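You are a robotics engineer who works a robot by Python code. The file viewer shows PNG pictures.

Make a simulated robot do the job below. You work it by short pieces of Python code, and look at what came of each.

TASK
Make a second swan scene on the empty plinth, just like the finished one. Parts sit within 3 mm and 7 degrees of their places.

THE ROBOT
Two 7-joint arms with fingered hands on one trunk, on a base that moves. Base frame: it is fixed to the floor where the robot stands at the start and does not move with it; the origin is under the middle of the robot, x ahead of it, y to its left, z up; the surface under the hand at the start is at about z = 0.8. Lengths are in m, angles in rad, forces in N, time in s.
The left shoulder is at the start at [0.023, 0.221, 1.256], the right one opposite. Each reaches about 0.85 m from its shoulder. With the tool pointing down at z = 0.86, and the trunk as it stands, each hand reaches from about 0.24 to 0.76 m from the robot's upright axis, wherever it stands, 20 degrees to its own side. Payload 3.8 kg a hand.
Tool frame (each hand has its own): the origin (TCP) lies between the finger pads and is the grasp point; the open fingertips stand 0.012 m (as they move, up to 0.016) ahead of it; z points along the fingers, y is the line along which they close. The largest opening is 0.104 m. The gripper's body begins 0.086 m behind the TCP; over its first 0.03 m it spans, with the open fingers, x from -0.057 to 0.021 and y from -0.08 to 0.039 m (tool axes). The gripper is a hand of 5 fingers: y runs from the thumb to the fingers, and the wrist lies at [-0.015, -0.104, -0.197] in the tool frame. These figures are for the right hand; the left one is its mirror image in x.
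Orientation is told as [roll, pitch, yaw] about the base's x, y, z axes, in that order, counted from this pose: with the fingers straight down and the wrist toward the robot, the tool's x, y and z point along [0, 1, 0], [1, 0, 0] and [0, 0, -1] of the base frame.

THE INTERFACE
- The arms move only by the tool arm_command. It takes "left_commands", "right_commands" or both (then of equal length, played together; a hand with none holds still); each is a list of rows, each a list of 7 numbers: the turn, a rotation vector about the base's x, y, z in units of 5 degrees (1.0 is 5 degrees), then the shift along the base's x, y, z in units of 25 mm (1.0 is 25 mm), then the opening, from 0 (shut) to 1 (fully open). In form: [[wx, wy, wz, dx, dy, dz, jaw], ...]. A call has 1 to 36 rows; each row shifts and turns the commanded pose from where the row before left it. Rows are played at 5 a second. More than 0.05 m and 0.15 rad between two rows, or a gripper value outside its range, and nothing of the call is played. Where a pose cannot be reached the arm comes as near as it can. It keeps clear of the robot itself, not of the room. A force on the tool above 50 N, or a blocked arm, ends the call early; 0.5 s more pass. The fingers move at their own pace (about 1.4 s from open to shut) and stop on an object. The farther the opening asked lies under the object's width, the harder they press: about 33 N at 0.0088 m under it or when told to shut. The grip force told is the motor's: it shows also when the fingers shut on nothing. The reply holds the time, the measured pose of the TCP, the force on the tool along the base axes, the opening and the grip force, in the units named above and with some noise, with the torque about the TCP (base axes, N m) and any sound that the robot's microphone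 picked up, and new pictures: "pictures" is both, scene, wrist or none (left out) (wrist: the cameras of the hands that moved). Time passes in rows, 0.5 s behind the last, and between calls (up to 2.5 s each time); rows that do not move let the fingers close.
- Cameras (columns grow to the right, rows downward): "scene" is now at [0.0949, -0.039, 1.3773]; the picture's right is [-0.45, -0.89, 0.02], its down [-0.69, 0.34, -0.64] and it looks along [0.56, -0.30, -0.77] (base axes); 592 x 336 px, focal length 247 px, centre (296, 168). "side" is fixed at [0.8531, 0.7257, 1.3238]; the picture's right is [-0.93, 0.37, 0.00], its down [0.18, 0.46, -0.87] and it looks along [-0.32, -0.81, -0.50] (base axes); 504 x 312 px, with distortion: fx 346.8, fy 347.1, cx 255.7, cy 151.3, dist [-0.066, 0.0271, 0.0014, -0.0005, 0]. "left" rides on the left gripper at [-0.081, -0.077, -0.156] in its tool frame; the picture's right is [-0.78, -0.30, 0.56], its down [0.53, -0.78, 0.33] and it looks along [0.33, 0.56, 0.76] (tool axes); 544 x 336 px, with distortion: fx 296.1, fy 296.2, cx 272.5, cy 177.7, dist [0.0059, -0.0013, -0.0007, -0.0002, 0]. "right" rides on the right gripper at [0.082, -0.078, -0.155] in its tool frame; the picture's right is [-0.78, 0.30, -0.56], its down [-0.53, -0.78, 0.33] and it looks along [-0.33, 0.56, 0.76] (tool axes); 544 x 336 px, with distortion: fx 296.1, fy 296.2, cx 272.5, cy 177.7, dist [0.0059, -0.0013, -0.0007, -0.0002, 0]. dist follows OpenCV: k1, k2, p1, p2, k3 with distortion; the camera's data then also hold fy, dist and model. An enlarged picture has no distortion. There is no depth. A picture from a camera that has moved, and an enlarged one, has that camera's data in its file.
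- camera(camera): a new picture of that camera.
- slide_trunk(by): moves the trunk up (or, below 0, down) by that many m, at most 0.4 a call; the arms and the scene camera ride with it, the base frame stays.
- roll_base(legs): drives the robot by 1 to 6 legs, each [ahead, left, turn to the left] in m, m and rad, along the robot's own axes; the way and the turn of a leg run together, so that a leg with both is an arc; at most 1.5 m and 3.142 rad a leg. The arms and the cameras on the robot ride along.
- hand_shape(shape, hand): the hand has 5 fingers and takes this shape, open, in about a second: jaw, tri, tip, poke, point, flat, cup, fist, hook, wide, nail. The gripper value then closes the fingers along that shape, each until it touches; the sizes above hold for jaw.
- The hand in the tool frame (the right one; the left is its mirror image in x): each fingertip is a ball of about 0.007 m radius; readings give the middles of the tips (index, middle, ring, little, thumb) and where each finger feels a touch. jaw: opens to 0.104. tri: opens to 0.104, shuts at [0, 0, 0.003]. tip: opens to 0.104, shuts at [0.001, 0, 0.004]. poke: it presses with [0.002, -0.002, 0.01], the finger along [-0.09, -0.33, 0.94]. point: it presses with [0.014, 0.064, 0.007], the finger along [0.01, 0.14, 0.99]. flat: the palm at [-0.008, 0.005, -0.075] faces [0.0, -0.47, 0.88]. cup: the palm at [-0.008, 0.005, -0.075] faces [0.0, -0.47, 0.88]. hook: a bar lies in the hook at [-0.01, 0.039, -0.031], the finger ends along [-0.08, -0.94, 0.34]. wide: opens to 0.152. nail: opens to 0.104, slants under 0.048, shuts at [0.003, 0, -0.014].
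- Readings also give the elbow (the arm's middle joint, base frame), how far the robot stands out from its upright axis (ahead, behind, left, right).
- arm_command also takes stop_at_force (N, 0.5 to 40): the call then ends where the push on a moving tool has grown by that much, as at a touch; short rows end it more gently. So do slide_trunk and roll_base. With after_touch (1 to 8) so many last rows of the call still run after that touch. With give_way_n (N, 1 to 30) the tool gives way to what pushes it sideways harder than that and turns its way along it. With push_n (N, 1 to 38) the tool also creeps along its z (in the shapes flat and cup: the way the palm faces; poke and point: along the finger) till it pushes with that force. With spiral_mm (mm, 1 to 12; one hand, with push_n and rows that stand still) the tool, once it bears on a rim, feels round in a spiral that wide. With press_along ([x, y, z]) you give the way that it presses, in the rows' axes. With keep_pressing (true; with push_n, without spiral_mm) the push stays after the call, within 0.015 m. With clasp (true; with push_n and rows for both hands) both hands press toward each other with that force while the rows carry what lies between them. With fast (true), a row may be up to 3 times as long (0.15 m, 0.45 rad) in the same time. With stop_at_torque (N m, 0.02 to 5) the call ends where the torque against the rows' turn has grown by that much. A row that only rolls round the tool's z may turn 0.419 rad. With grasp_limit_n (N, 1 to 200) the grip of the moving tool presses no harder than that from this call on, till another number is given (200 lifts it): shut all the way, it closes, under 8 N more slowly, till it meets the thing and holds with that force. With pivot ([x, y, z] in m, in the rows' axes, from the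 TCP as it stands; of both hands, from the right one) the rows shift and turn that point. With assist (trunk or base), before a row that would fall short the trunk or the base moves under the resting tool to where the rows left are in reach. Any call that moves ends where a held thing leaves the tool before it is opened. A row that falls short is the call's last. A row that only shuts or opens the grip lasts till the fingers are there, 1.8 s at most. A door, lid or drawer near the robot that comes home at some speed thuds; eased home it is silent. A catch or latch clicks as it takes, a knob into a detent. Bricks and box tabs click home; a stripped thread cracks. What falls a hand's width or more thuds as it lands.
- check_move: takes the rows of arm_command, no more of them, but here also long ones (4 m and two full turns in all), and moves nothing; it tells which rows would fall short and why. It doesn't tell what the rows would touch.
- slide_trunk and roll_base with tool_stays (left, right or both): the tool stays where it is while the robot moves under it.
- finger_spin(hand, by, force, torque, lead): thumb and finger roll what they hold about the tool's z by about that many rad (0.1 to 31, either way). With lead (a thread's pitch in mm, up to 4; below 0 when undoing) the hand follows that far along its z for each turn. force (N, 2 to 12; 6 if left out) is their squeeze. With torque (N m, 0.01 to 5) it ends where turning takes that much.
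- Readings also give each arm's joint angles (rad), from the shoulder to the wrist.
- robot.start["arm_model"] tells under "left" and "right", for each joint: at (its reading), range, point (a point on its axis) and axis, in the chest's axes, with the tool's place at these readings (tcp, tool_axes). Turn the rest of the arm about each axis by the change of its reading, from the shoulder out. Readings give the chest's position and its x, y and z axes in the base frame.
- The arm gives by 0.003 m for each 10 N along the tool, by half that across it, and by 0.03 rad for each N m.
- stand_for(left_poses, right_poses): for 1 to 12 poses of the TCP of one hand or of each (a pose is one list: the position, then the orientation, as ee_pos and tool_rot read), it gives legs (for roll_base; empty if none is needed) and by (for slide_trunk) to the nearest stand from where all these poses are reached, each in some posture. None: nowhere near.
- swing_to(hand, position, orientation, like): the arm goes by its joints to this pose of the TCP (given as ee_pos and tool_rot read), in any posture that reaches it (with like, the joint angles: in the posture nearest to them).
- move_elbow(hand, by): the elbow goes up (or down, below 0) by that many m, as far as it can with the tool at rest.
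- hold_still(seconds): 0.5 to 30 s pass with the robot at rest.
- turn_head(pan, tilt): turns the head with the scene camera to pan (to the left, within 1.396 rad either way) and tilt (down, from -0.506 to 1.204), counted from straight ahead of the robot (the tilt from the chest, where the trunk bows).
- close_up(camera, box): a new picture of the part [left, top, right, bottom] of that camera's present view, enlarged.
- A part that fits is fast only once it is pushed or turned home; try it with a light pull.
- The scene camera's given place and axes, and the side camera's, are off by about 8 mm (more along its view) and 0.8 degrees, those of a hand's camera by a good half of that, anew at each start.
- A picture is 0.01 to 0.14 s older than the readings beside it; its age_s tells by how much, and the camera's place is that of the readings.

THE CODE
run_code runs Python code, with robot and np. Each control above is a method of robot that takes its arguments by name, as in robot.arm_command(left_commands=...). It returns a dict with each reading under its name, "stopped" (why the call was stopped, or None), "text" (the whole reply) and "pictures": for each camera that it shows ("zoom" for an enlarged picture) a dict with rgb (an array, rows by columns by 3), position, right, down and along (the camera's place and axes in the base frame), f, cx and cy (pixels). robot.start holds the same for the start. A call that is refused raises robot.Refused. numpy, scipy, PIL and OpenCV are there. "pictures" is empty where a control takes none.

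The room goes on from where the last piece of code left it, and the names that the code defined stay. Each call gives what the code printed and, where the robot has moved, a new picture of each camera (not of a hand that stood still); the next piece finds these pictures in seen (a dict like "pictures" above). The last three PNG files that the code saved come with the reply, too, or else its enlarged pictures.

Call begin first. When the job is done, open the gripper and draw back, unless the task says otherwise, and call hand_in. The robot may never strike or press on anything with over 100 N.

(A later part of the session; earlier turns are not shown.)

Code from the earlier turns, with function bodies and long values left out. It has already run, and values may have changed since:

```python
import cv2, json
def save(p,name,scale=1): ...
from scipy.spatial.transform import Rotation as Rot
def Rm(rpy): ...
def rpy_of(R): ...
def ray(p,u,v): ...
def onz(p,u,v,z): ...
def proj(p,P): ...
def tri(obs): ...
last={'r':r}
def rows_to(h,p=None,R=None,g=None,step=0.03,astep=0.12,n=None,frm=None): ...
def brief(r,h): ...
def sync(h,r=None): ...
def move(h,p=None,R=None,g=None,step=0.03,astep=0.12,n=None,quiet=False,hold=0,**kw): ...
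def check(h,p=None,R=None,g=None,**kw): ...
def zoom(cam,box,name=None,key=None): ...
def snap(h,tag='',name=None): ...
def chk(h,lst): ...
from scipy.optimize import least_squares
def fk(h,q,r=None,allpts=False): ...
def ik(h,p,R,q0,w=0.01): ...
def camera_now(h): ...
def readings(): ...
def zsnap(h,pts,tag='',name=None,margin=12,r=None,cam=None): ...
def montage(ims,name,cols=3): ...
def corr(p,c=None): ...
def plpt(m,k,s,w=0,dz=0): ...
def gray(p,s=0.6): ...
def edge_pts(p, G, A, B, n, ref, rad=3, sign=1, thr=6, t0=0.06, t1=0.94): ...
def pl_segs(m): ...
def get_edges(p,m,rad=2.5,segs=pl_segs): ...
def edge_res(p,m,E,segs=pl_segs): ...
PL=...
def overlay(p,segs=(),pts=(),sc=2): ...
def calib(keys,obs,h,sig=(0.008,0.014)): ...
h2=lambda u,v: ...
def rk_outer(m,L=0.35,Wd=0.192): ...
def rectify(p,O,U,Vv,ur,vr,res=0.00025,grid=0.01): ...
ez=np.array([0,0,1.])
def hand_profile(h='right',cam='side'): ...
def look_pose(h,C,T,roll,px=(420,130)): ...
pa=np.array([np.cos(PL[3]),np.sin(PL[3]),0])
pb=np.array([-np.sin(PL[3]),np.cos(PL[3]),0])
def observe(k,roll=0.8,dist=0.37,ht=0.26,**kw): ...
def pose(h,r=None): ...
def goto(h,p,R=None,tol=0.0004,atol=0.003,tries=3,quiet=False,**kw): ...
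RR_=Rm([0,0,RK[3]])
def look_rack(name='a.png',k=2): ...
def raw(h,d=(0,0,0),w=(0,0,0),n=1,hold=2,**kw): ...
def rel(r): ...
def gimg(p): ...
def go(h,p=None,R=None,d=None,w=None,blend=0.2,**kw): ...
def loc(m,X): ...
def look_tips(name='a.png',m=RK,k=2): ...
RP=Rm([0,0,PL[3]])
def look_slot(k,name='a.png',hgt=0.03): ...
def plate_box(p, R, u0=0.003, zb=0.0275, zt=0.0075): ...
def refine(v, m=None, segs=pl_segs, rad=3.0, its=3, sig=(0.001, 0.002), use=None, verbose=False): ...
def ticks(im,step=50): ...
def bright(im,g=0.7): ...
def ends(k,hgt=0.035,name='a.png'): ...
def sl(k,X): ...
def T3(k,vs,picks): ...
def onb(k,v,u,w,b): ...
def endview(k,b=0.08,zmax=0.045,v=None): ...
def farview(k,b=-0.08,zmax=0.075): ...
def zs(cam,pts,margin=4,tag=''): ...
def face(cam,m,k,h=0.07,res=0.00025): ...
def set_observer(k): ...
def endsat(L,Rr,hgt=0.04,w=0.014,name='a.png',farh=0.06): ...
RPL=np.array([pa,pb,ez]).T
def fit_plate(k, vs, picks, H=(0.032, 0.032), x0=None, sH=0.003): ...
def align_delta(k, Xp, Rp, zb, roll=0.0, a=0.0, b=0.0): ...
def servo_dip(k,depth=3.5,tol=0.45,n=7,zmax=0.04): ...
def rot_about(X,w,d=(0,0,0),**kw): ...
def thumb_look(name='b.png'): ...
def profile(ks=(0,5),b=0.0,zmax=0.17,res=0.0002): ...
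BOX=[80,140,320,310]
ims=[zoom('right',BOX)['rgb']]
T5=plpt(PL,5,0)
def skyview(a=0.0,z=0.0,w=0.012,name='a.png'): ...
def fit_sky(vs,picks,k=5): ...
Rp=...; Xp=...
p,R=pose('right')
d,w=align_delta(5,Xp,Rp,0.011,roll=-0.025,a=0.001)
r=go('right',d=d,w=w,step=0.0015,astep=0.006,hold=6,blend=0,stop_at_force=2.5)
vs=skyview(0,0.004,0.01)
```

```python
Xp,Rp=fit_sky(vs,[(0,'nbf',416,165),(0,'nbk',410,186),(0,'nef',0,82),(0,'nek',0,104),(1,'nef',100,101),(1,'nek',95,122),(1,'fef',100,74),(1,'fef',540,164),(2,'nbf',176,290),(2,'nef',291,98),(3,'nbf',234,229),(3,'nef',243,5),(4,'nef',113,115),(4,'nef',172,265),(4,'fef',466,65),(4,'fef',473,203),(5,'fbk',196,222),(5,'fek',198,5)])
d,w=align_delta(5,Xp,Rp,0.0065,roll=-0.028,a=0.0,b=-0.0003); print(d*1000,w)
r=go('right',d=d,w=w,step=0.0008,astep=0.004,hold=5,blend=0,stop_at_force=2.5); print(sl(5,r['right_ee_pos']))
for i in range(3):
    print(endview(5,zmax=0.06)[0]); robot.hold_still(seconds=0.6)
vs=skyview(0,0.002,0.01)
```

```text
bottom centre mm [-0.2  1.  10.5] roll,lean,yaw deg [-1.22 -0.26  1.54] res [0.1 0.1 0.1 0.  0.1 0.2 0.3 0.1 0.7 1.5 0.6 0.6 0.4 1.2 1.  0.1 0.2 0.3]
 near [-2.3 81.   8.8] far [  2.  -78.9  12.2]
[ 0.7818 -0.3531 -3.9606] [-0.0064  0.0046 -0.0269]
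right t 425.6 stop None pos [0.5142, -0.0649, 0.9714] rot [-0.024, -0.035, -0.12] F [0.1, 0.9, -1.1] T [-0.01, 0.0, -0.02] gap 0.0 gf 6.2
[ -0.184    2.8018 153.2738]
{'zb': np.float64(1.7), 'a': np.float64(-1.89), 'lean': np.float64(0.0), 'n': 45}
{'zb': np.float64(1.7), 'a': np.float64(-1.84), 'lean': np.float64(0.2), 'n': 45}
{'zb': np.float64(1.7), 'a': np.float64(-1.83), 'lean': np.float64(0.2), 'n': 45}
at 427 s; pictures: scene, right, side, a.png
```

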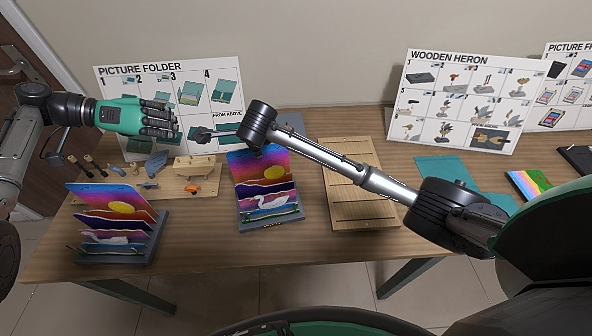

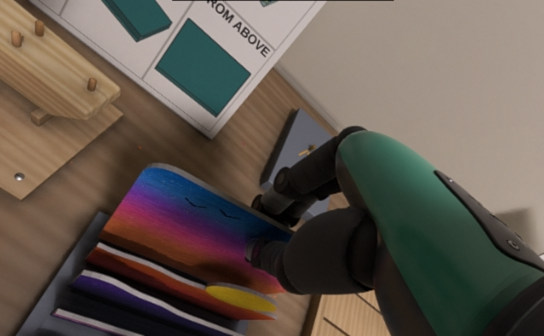

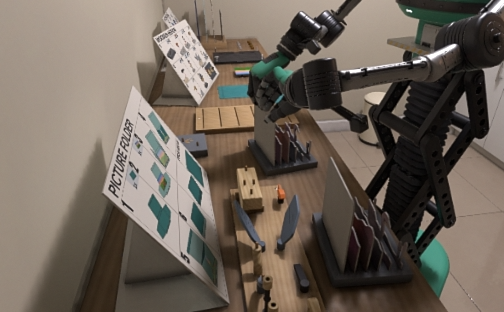

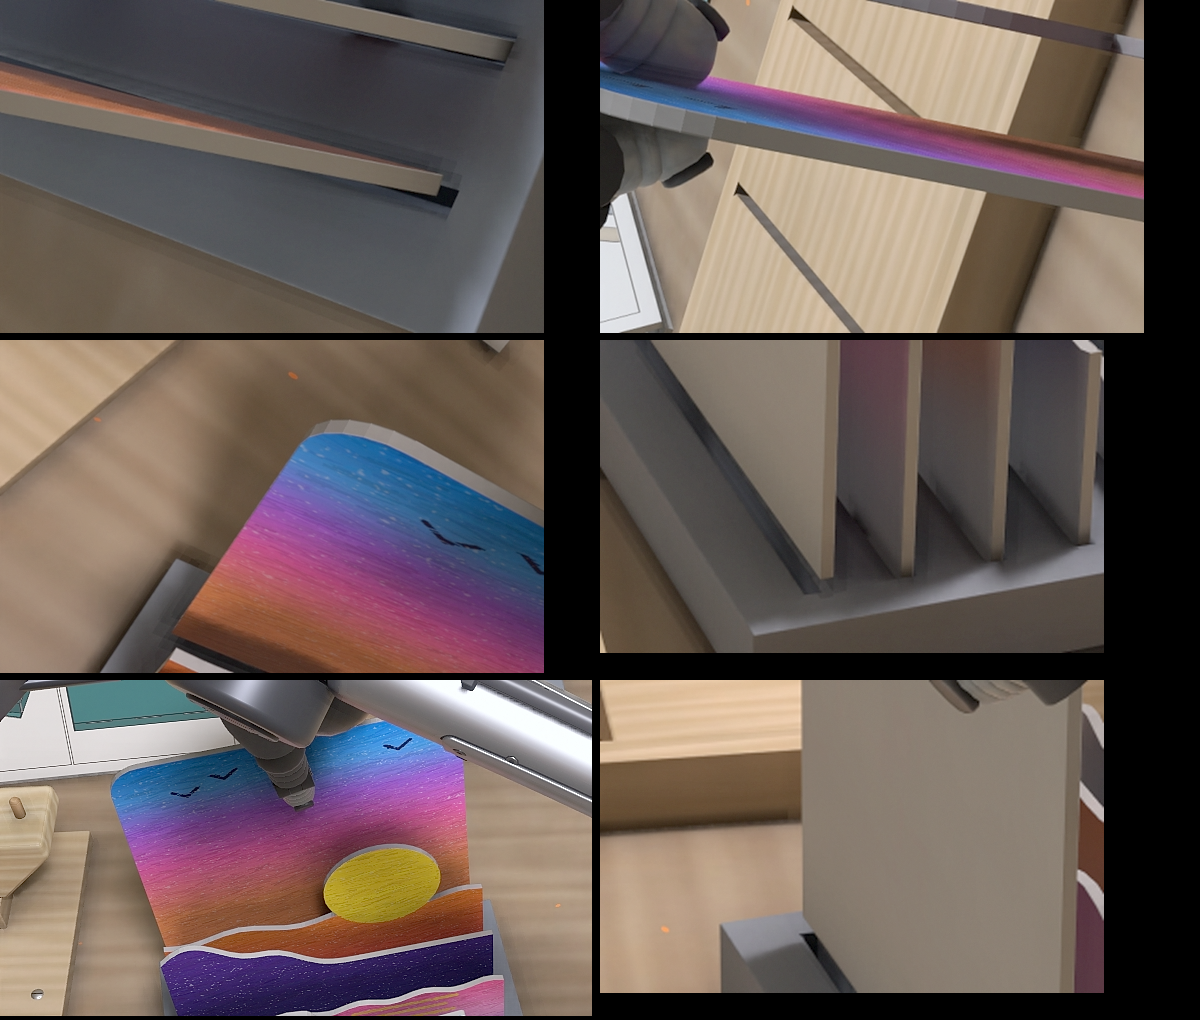

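```python
Xp,Rp=fit_sky(vs,[(0,'nbf',442,175),(0,'nbk',437,196),(0,'nef',0,86),(0,'nek',0,108),(1,'nef',116,116),(1,'nek',111,140),(1,'fef',112,78),(1,'fef',540,162),(2,'nbf',173,293),(2,'nef',300,104),(3,'nbf',234,237),(3,'nef',241,5),(4,'nef',111,120),(4,'nef',171,265),(4,'fef',463,80),(4,'fef',469,203),(5,'fbk',203,232),(5,'fek',201,5)])
```

```text
bottom centre mm [-0.4  1.   4.7] roll,lean,yaw deg [-1.14  0.24  1.33] res [0.2 0.4 0.3 0.4 0.1 0.2 0.2 0.2 0.8 0.2 0.7 0.7 0.4 2.1 0.5 0.7 0.6 0.4]
 near [-2.3 81.   3.1] far [  1.5 -78.9   6.3]
at 427 s; pictures: none, as the robot has not moved
```

```python
r=rot_about(Xp,-0.021*ez,0.0005*ez-0.0012*pb+0.0002*pa,n=4,hold=4,stop_at_force=2.0)
servo_dip(5,depth=2.0,tol=0.6)
vs=skyview(0,0.0,0.01)
```

```text
right t 429.2 stop None pos [0.5135, -0.0669, 0.9731] rot [-0.025, -0.036, -0.138] F [0.2, -0.2, -0.5] T [-0.03, 0.0, -0.02] gap 0.0 gf 5.9
{'zb': np.float64(3.7), 'a': np.float64(2.15), 'lean': np.float64(1.1), 'n': 44}
{'zb': np.float64(4.2), 'a': np.float64(1.41), 'lean': np.float64(1.2), 'n': 44}
{'zb': np.float64(4.7), 'a': np.float64(-1.33), 'lean': np.float64(1.4), 'n': 44}
{'zb': np.float64(4.7), 'a': np.float64(0.97), 'lean': np.float64(1.0), 'n': 44}
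{'zb': np.float64(3.7), 'a': np.float64(-0.36), 'lean': np.float64(1.2), 'n': 44}
right t 434.0 stop None pos [0.5126, -0.0672, 0.9668] rot [-0.025, -0.036, -0.138] F [0.0, 0.4, 0.1] T [0.0, 0.0, 0.03] gap 0.0 gf 6.0
dipped {'zb': np.float64(-1.3), 'a': np.float64(0.67), 'lean': np.float64(1.0), 'n': 52}
at 434 s; pictures: scene, right, side, b.png, a.png
```

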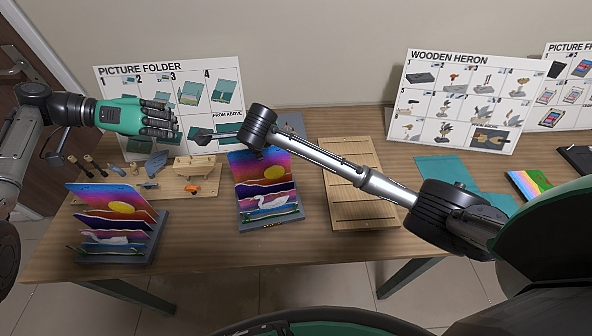

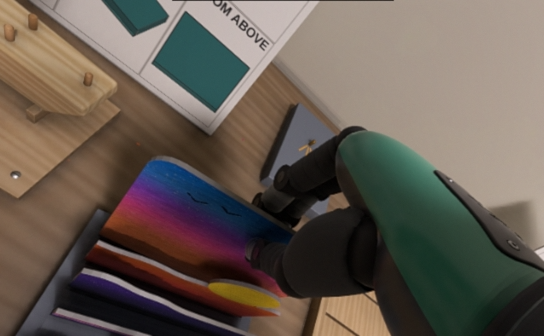

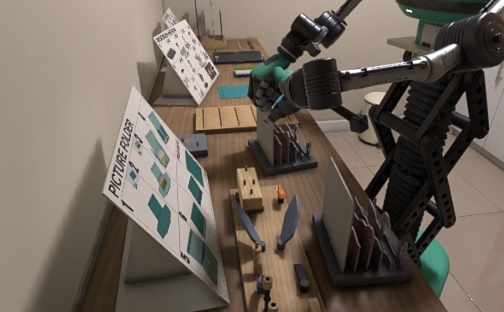

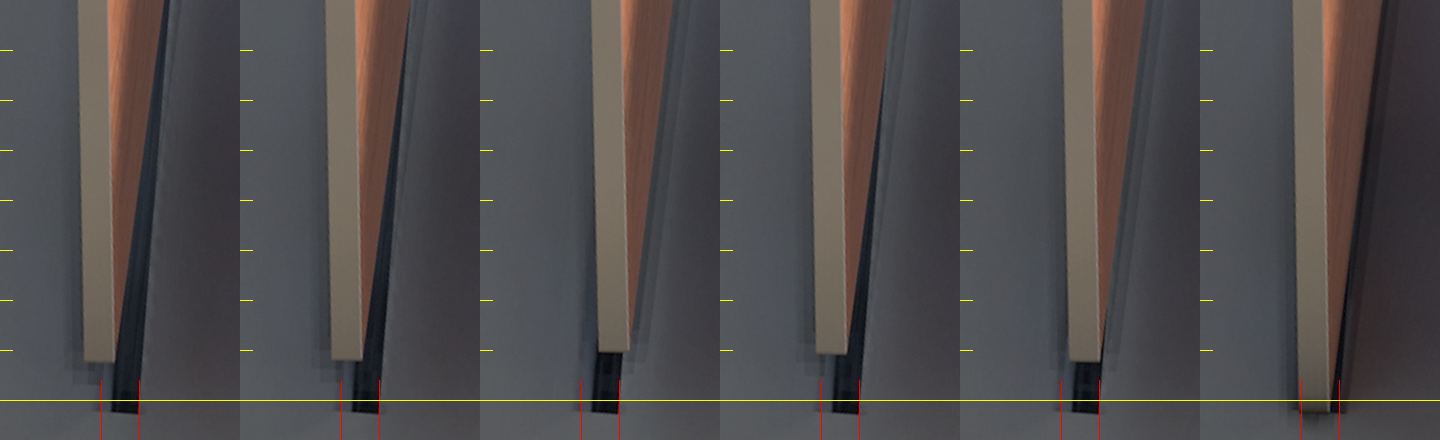

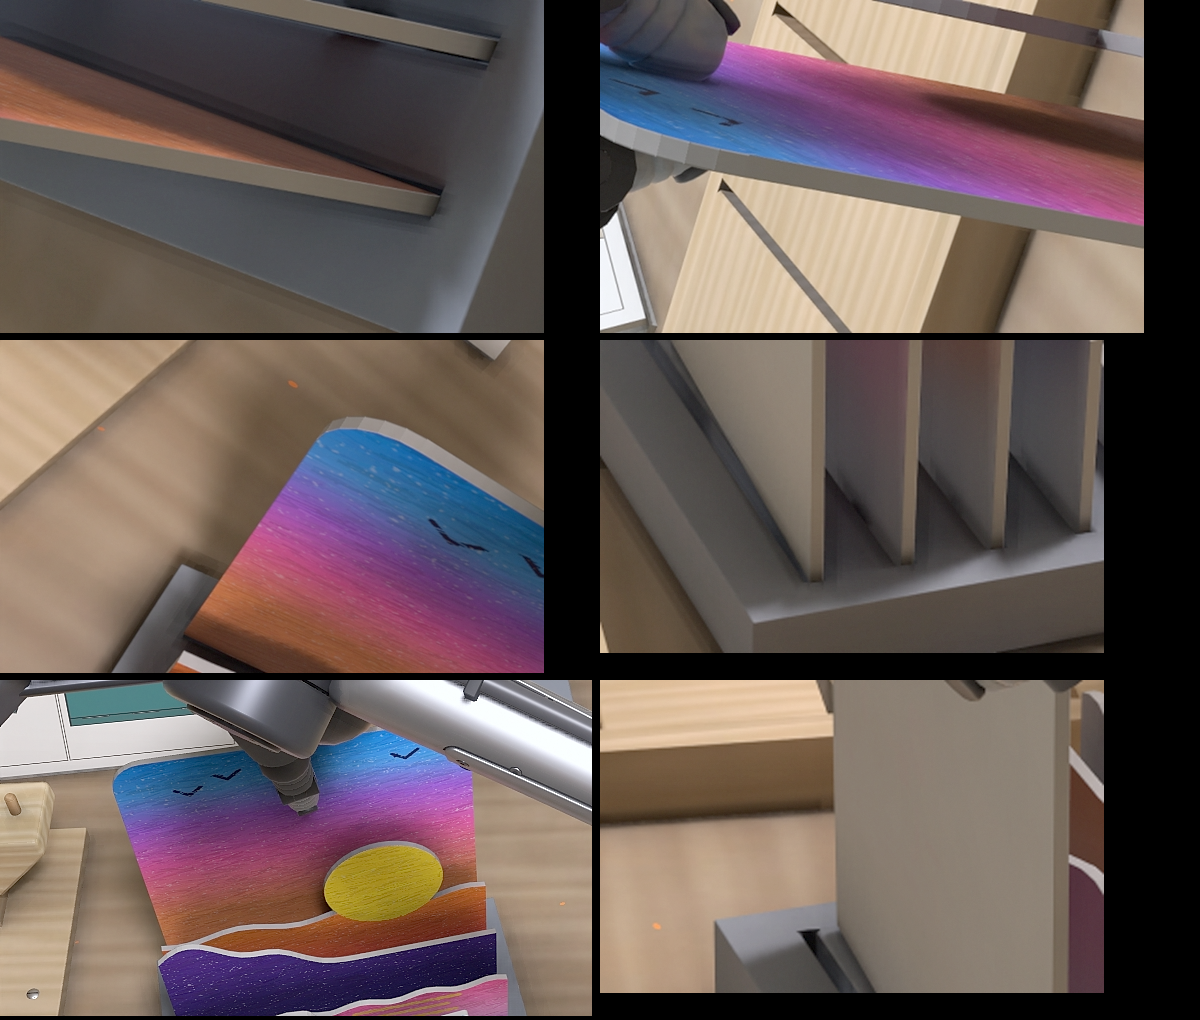

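```python
Xp,Rp=fit_sky(vs,[(0,'nbf',438,196),(0,'nbk',432,216),(0,'nef',0,118),(0,'nek',0,139),(1,'nef',152,152),(1,'nek',146,175),(1,'fef',127,42),(1,'fef',540,119),(2,'nbf',187,296),(2,'nef',318,99),(3,'nbf',222,240),(3,'nef',226,5),(4,'nef',113,112),(4,'nef',168,265),(4,'fef',471,70),(4,'fef',477,200),(5,'fbk',237,247),(5,'fek',233,5)])
print(np.array(last['r']['right_fingertips'])[[0,1,4]].ravel()*1000)
```

```text
bottom centre mm [-3.4 -0.2 -0.2] roll,lean,yaw deg [-0.82  0.83 -2.6 ] res [0.5 0.4 0.4 0.3 0.1 0.1 0.4 0.3 1.3 0.6 0.9 0.9 0.5 0.4 0.1 0.5 0.9 0.7]
 near [ 0.3 79.7 -1.4] far [ -7.  -80.1   1. ]
[ 9.2  7.3  4.6 -7.6  7.8  4.  -0.6 -6.9  2.7]
at 434 s; pictures: none, as the robot has not moved
```

```python
NC=Xp+0.08*Rp[:,1]
r=rot_about(NC,-0.03*pa,0.0003*ez,n=4,hold=0)
r=rot_about(NC,0.036*ez,-0.0003*pa,n=6,hold=4,stop_at_force=2.0)
print(endview(5,zmax=0.06)[0])
vs=skyview(0,0.0,0.01)
```

```text
right t 435.0 stop None pos [0.5124, -0.063, 0.9699] rot [-0.054, -0.036, -0.138] F [-0.1, -0.2, -0.3] T [0.0, 0.01, 0.01] gap 0.0 gf 5.6
right t 437.2 stop None pos [0.5145, -0.0626, 0.9718] rot [-0.058, -0.035, -0.109] F [0.7, 0.0, -0.1] T [-0.01, 0.01, -0.04] gap 0.0 gf 6.0
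{'zb': np.float64(-1.8), 'a': np.float64(6.23), 'lean': np.float64(-0.7), 'n': 53}
at 437 s; pictures: scene, right, side, a.png
```

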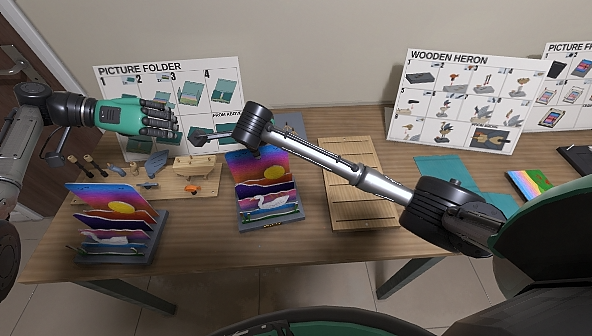

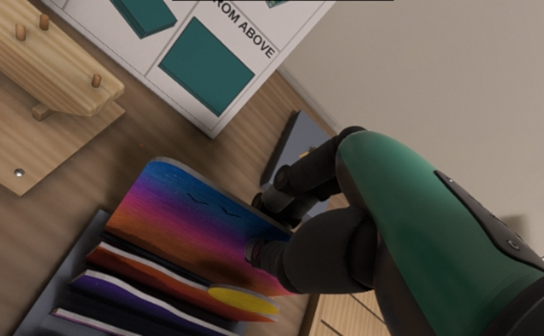

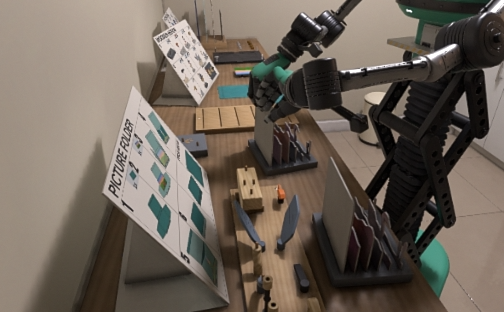

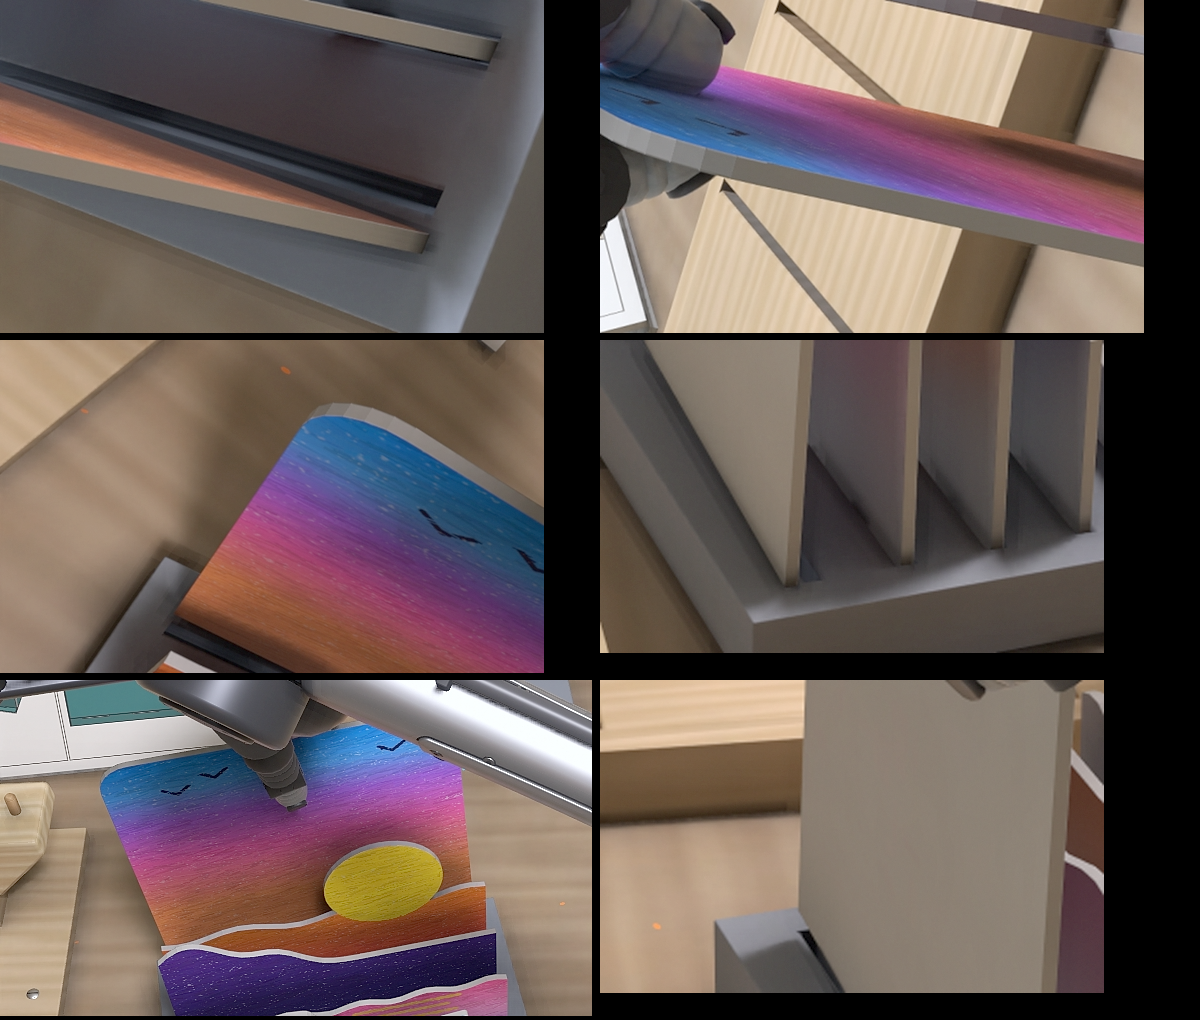

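```python
Xp,Rp=fit_sky(vs,[(0,'nbf',429,234),(0,'nbk',422,254),(0,'nef',0,142),(0,'nek',0,164),(1,'nef',158,160),(1,'nek',151,184),(1,'fef',125,67),(1,'fef',540,160),(2,'nbf',177,277),(2,'nef',303,88),(3,'nbf',198,246),(3,'nef',213,5),(4,'nef',100,112),(4,'nef',161,262),(4,'fef',461,70),(4,'fef',471,200),(5,'fbk',199,224),(5,'fek',205,5)])
print(np.array(last['r']['right_fingertips'])[[0,1,4]].ravel()*1000)
```

```text
bottom centre mm [3.6 0.7 2.4] roll,lean,yaw deg [-2.45 -1.04 -1.42] res [0.6 0.6 0.3 0.3 0.  0.1 0.1 0.4 1.8 0.5 0.5 0.5 0.3 1.9 1.1 0.4 1.1 0.4]
 near [ 5.6 80.6 -1. ] far [  1.6 -79.2   5.8]
[ 9.2  7.3  4.6 -9.4  6.7  3.3 -0.2 -7.5  3.4]
at 437 s; pictures: none, as the robot has not moved
```

```python
def far_a(k=5):
    O=plpt(PL,k,0)-0.08*pb; z0,z1=0.06,0.11; res=0.0002
    v=zs('left',[O+a*pa+z*ez for a in(-0.016,0.016) for z in(z0,z1)],2)
    im=rectify(v,O,-pa,ez,(-0.016,0.016),(z0,z1),res=res,grid=None); f=cv2.GaussianBlur(im.astype(np.float32),(0,0),0.8)
    mg=((f[...,0]+f[...,2])/2-f[...,1])/(f.mean(2)+5); out=[]
    for y in range(3,im.shape[0]-3,3):
        pr=mg[y]; 
        if pr.max()<0.2: continue
        xs=np.where(pr>0.5*pr.max())[0]; out.append(((z1-y*res)*1000,-((xs.max()+0.5)*res-0.016)*1000+1.5))
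    out=np.array(out); s=least_squares(lambda x:x[0]+x[1]*(out[:,0]-85)-out[:,1],[np.median(out[:,1]),0],loss='cauchy',f_scale=0.2)
    return s.x[0],np.degrees(s.x[1]),len(out),im
def both(k=5):
    e,o=endview(k,zmax=0.06); a85,ln,n,im=far_a(k)
    af=a85-np.radians(e['lean'])*(85-6)
    print('near a %.2f zb %.1f lean %.1f | far a %.2f (lean %.1f, n %d)'%(e['a'],e['zb'],e['lean'],af,ln,n)); return e,af,o,im
e,af,o,im=both()
r=go('right',d=0.003*ez,n=3,hold=2,blend=0,grasp_limit_n=4.5)
r=rot_about(Xp+0.003*ez,0.02*ez+0.012*pb,-0.0036*pa-0.0007*pb,n=6,hold=4,stop_at_force=2.0)
ims=[]
for i in range(4):
    e,af,o,im=both(); robot.hold_still(seconds=0.7)
montage([o,im],'b.png',2)
```

```text
near a 6.23 zb -1.8 lean -0.7 | far a 1.72 (lean -2.4, n 82)
right t 438.3 stop None pos [0.5141, -0.0625, 0.9741] rot [-0.058, -0.035, -0.109] F [0.0, 0.3, -0.3] T [0.01, 0.02, 0.0] gap 0.0 gf 4.4
right t 440.8 stop None pos [0.5118, -0.0631, 0.9741] rot [-0.054, -0.026, -0.083] F [0.1, -0.5, -0.7] T [0.0, 0.01, 0.01] gap 0.0 gf 4.5
near a -1.47 zb 3.7 lean 0.7 | far a -1.95 (lean -1.2, n 82)
near a -1.73 zb 2.7 lean 0.3 | far a -1.99 (lean -1.2, n 82)
near a -1.75 zb 3.2 lean 0.5 | far a -2.08 (lean -1.2, n 82)
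near a -2.81 zb 2.2 lean -1.2 | far a 4.34 (lean -1.1, n 82)
at 444 s; pictures: scene, right, side, b.png
```

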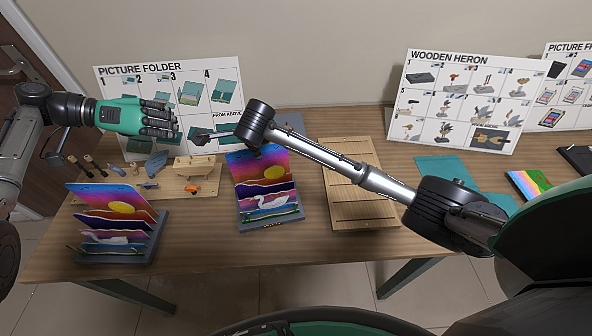

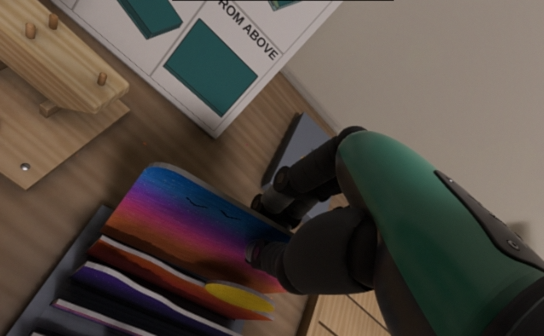

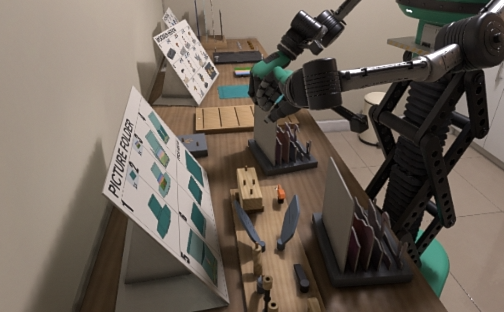

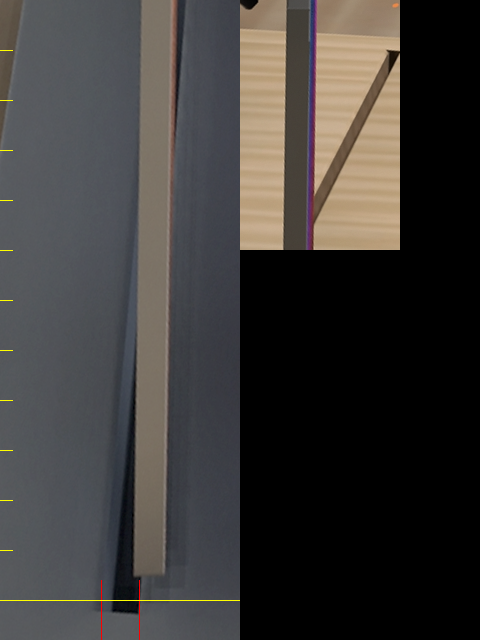

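```python
NC=plpt(PL,5,0)+0.080*pb+0.003*ez
r=rot_about(NC,-0.062*pa-0.01*ez,-0.0017*pb+0.001*pa,n=8,hold=4,grasp_limit_n=5.5)
ims=[]
for i in range(10):
    e,o=endview(5,zmax=0.04); print(e); ims.append(o)
    if e is None: break
    if abs(e['a'])<0.7:
        r=go('right',d=-(e['zb']+3.5)*1e-3*ez,step=0.002,stop_at_force=2.0,blend=0)
        e,af,o,im=both(); ims.append(o[200:]); break
    r=go('right',d=-np.clip(e['a'],-2,2)*0.7e-3*pa+np.clip(3.5-e['zb'],-1,1)*0.6e-3*ez,n=1,hold=2,blend=0,quiet=True)
montage(ims[-6:],'b.png',6)
vs=skyview(0,0.0,0.012)
```

```text
right t 446.1 stop None pos [0.5132, -0.056, 0.9777] rot [-0.113, -0.025, -0.089] F [0.0, -0.4, 0.1] T [0.02, 0.0, -0.01] gap 0.0 gf 5.8
{'zb': np.float64(3.2), 'a': np.float64(-1.23), 'lean': np.float64(0.0), 'n': 44}
{'zb': np.float64(5.7), 'a': np.float64(0.28), 'lean': np.float64(0.6), 'n': 44}
right t 448.4 stop None pos [0.5148, -0.0539, 0.9688] rot [-0.113, -0.025, -0.089] F [0.5, 0.9, -1.2] T [0.03, -0.02, -0.02] gap 0.0 gf 5.9
near a -0.26 zb 2.2 lean 1.1 | far a 0.07 (lean -1.8, n 82)
at 448 s; pictures: scene, right, side, b.png, a.png
```

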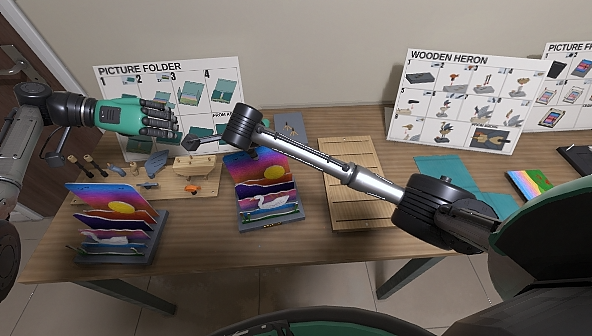

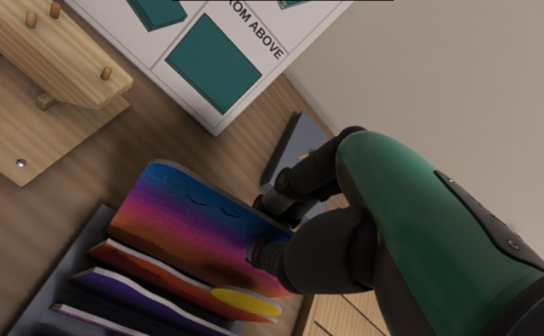

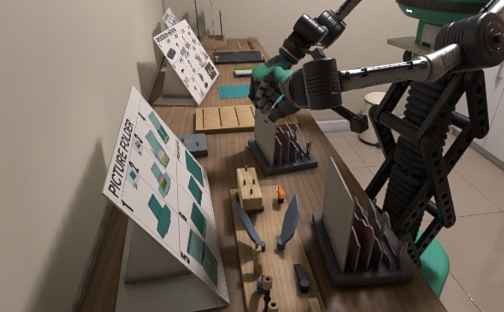

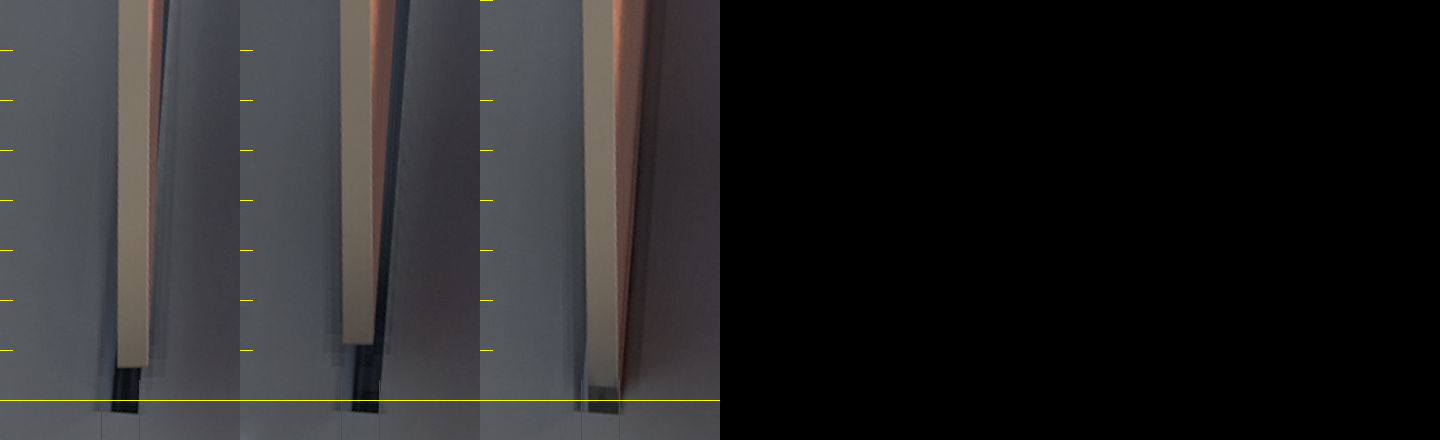

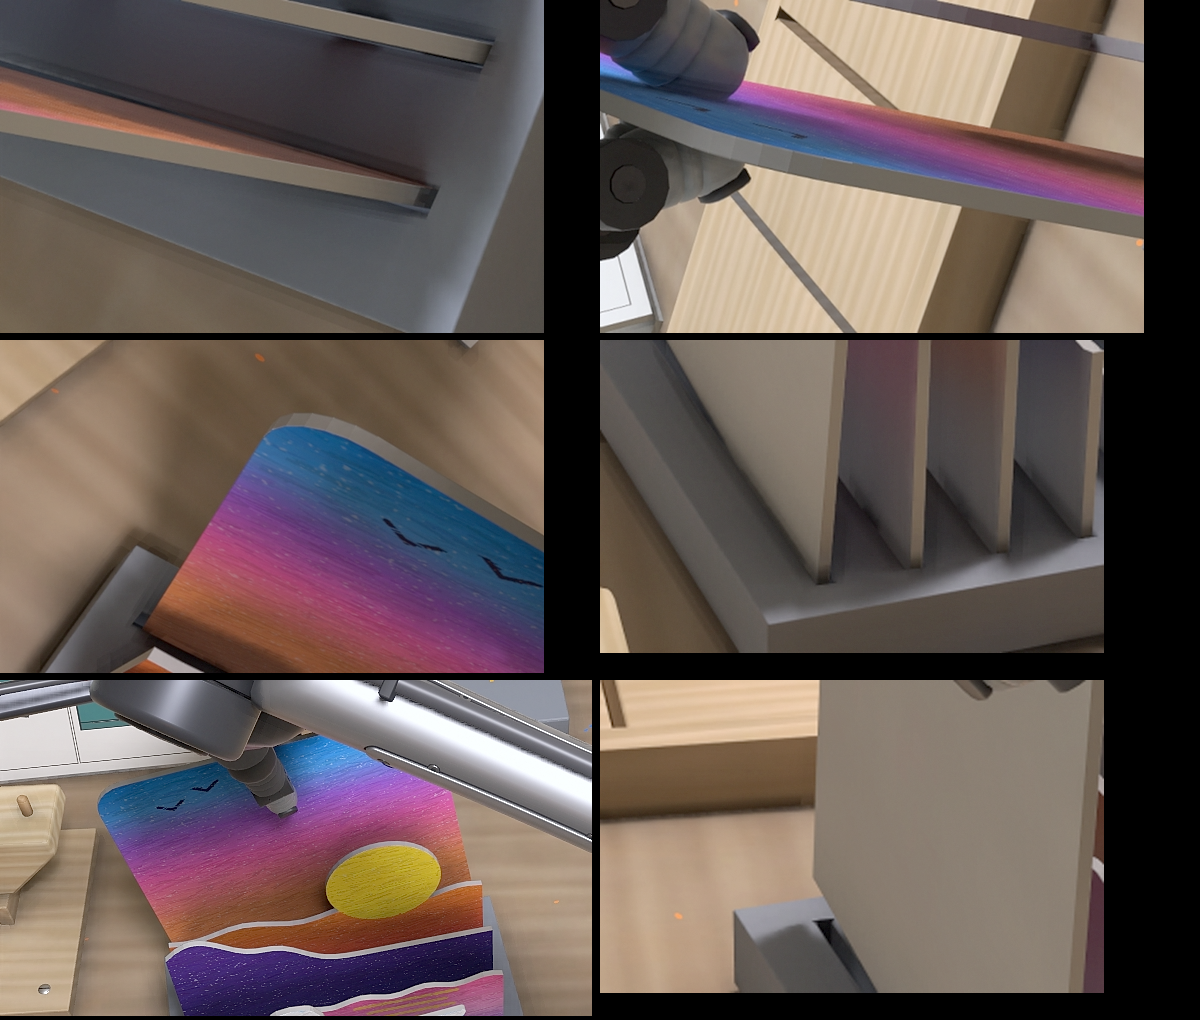

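```python
Xp,Rp=fit_sky(vs,[(0,'nef',0,110),(0,'nek',0,131),(0,'nef',405,183),(0,'nek',400,204),(1,'nef',195,153),(1,'nek',190,175),(1,'fef',150,83),(1,'fef',540,157),(2,'nef',264,97),(2,'nef',150,280),(3,'nef',249,5),(3,'nef',233,230),(4,'nef',98,130),(4,'nef',168,260),(4,'fef',452,115),(4,'fef',470,200),(5,'fbk',213,197),(5,'fek',220,5)])
NC=Xp+0.08*Rp[:,1]; rl=Rot.from_matrix(RPL.T@Rp).as_rotvec()[0]; nb=sl(5,NC)[1]
r=rot_about(NC,(-0.05-rl)*pa,(80.2-nb)*1e-3*pb-0.001*ez,n=10,hold=3,stop_at_force=2.0)
both()
vs=skyview(0,0.0,0.012)
```

```text
bottom centre mm [ 0.2 -2.3  2.3] roll,lean,yaw deg [-6.44  0.29  0.32] res [0.2 0.1 0.2 0.4 0.  0.1 0.2 0.1 0.4 0.8 0.7 0.7 0.3 0.8 0.5 0.  0.2 0.4]
 near [-0.3 77.2 -6.7] far [  0.6 -81.8  11.3]
right t 451.2 stop None pos [0.5134, -0.062, 0.9635] rot [-0.058, -0.029, -0.093] F [0.3, -0.9, -0.5] T [-0.04, -0.01, 0.02] gap 0.0 gf 5.6
near a -0.36 zb 1.7 lean 0.7 | far a -0.97 (lean -0.0, n 82)
at 451 s; pictures: scene, right, side, a.png
```

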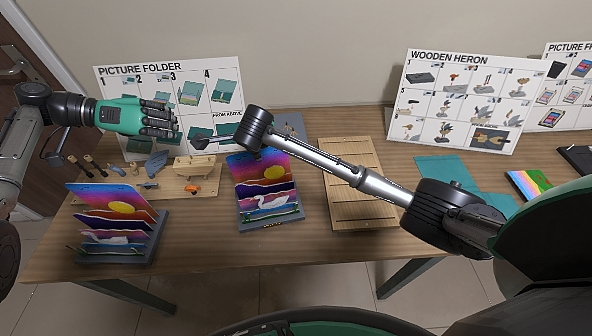

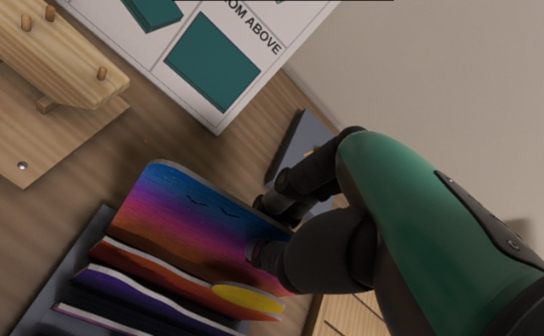

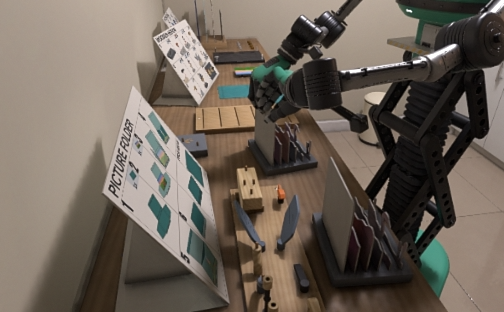

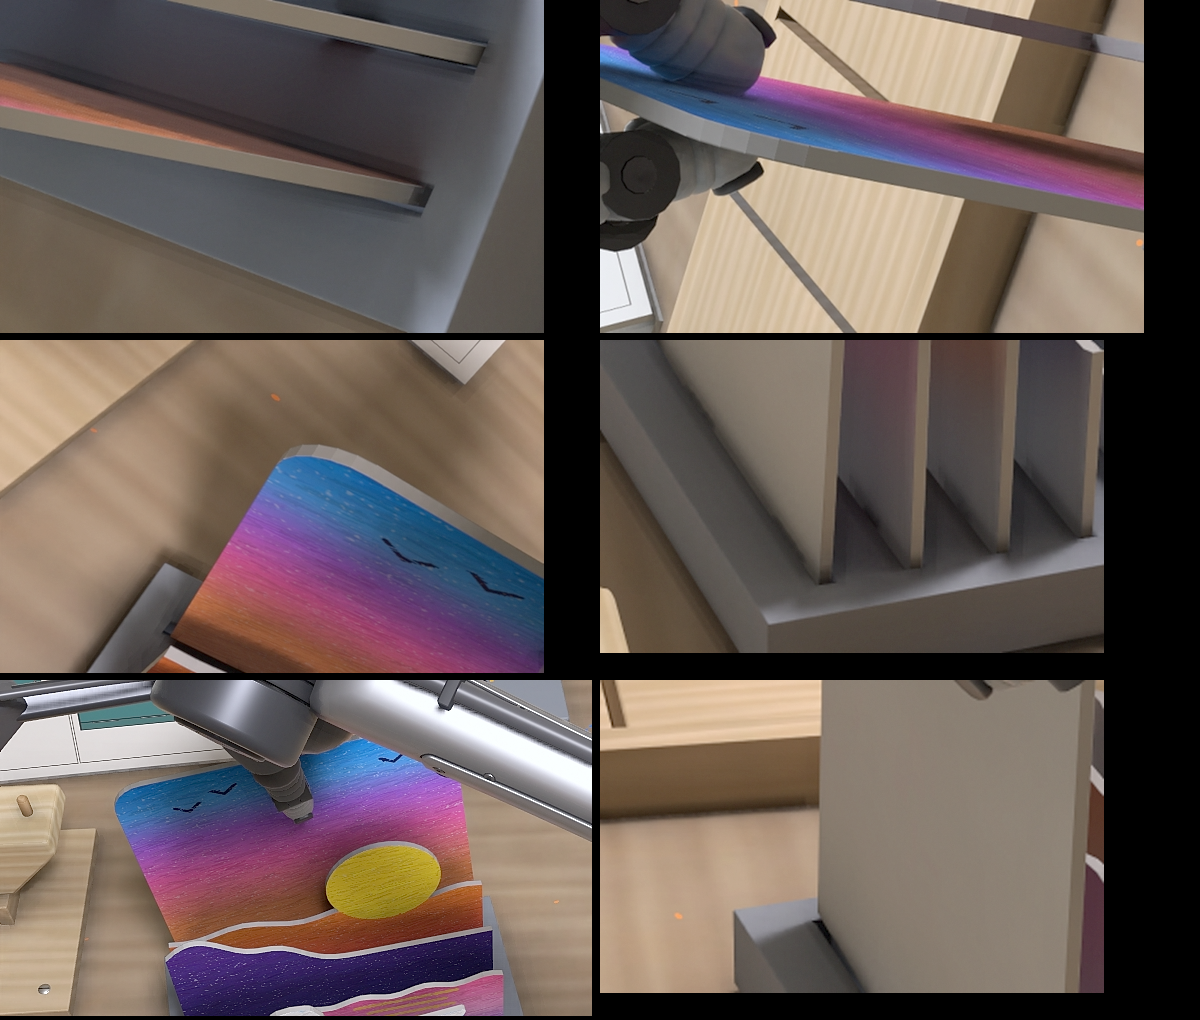

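```python
Xp,Rp=fit_sky(vs,[(0,'nef',0,107),(0,'nek',0,128),(0,'nef',405,182),(0,'nek',400,203),(1,'nef',209,146),(1,'nek',204,167),(1,'fef',163,77),(1,'fef',540,152),(2,'nef',278,125),(2,'nef',174,295),(3,'nef',244,5),(3,'nef',234,230),(4,'nef',115,125),(4,'nef',173,260),(4,'fef',462,110),(4,'fef',472,200),(5,'fbk',218,232),(5,'fek',221,5)])
r=go('right',d=0.002*pb+0.0003*pa,step=0.0007,hold=2,blend=0,stop_at_force=2.0)
vs=skyview(0,0.0,0.012)
```

```text
bottom centre mm [-0.4 -2.4 -3.3] roll,lean,yaw deg [-3.43  0.13 -0.02] res [0.3 0.2 0.1 0.3 0.  0.2 0.1 0.2 0.3 1.2 0.6 0.7 0.6 0.7 0.2 0.7 0.3 0.3]
 near [-0.4 77.5 -8.1] far [ -0.5 -82.2   1.5]
right t 452.4 stop None pos [0.5139, -0.0613, 0.963] rot [-0.058, -0.029, -0.093] F [0.6, -0.3, 0.7] T [0.02, 0.02, 0.0] gap 0.0 gf 5.3
at 452 s; pictures: scene, side, a.png
```

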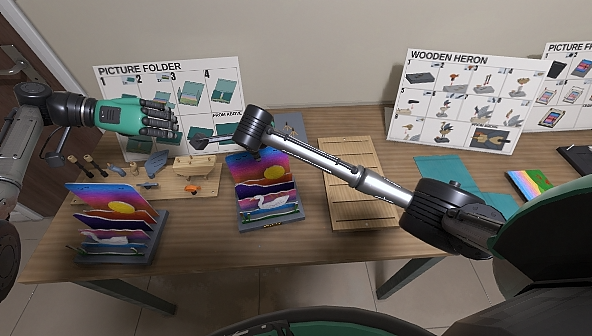

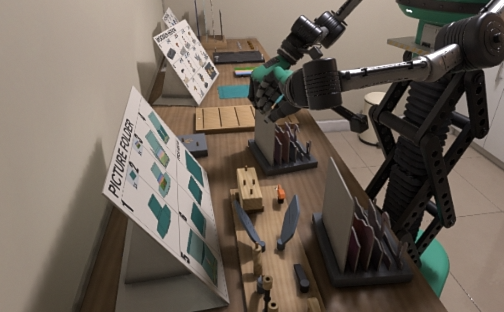

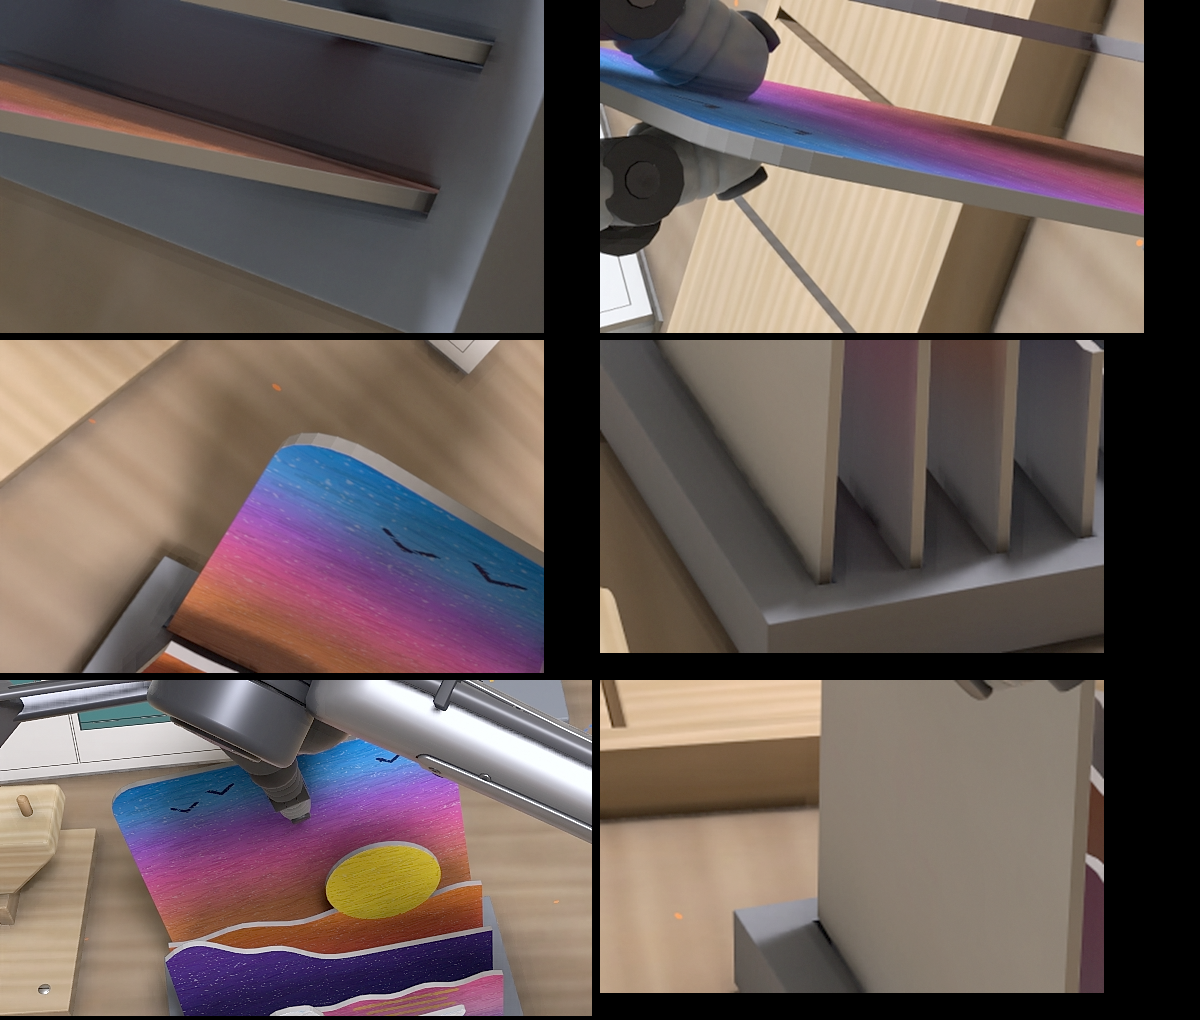

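```python
import inspect
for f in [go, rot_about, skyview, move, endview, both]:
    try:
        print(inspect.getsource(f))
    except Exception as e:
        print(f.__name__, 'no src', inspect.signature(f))
print(pose('right'))
print(sl(5,pose('right')[0]))
r=skyview(0,0,0.012)
print(r if not isinstance(r,(list,tuple,dict)) else type(r))
```

```text
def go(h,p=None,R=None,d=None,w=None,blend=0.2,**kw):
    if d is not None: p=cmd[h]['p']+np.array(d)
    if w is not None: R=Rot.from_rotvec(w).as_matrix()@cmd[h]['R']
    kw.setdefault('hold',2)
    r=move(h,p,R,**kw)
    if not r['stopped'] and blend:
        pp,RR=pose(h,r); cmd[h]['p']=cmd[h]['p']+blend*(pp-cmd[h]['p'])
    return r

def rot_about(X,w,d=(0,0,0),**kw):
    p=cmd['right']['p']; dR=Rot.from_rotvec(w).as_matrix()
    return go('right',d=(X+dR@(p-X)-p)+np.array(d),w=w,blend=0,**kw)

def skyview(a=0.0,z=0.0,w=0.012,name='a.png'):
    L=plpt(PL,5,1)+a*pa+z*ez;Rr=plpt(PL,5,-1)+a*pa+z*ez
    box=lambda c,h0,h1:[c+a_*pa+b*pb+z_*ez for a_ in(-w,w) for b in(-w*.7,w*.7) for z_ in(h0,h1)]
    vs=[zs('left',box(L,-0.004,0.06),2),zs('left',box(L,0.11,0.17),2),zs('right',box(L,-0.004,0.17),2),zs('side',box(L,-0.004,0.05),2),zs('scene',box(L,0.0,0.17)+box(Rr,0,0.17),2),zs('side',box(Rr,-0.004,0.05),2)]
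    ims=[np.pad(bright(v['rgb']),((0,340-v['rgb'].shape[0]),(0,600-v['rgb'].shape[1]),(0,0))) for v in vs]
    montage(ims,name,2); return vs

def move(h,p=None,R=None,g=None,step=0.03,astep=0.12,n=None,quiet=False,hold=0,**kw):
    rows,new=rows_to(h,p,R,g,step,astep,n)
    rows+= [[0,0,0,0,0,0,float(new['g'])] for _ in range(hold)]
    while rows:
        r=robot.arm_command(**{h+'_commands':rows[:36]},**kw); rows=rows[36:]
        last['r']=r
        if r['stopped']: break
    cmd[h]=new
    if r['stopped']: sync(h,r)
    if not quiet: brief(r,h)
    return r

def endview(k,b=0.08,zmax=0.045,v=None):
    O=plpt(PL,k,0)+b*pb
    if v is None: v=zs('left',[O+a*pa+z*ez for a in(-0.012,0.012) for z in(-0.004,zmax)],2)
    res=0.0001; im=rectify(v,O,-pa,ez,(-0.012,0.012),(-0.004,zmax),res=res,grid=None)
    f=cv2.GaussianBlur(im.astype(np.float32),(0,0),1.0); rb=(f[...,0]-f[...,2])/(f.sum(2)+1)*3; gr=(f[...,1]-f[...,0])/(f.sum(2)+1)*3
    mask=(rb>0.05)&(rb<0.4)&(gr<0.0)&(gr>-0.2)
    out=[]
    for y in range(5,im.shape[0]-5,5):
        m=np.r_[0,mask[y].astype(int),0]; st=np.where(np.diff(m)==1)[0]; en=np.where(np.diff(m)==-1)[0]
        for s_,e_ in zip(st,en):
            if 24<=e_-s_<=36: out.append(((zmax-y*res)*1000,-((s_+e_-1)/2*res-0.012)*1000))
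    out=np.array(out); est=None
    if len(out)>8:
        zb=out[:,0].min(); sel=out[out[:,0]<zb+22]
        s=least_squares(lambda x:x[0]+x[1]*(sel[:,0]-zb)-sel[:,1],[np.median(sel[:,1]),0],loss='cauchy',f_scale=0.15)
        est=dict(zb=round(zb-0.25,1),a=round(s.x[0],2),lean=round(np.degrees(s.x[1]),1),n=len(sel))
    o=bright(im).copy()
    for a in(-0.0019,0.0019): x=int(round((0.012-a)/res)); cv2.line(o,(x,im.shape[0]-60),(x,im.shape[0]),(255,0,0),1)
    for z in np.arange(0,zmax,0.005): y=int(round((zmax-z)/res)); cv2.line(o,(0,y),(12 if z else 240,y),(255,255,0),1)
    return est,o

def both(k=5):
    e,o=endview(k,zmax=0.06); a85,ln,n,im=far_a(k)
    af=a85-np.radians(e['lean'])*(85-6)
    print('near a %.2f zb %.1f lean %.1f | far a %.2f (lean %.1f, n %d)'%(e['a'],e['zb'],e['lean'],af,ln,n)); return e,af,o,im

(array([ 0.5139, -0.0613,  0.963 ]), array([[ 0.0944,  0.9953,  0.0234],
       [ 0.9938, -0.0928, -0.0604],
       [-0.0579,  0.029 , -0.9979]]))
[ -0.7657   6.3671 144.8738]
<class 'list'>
at 452 s; pictures: a.png
```

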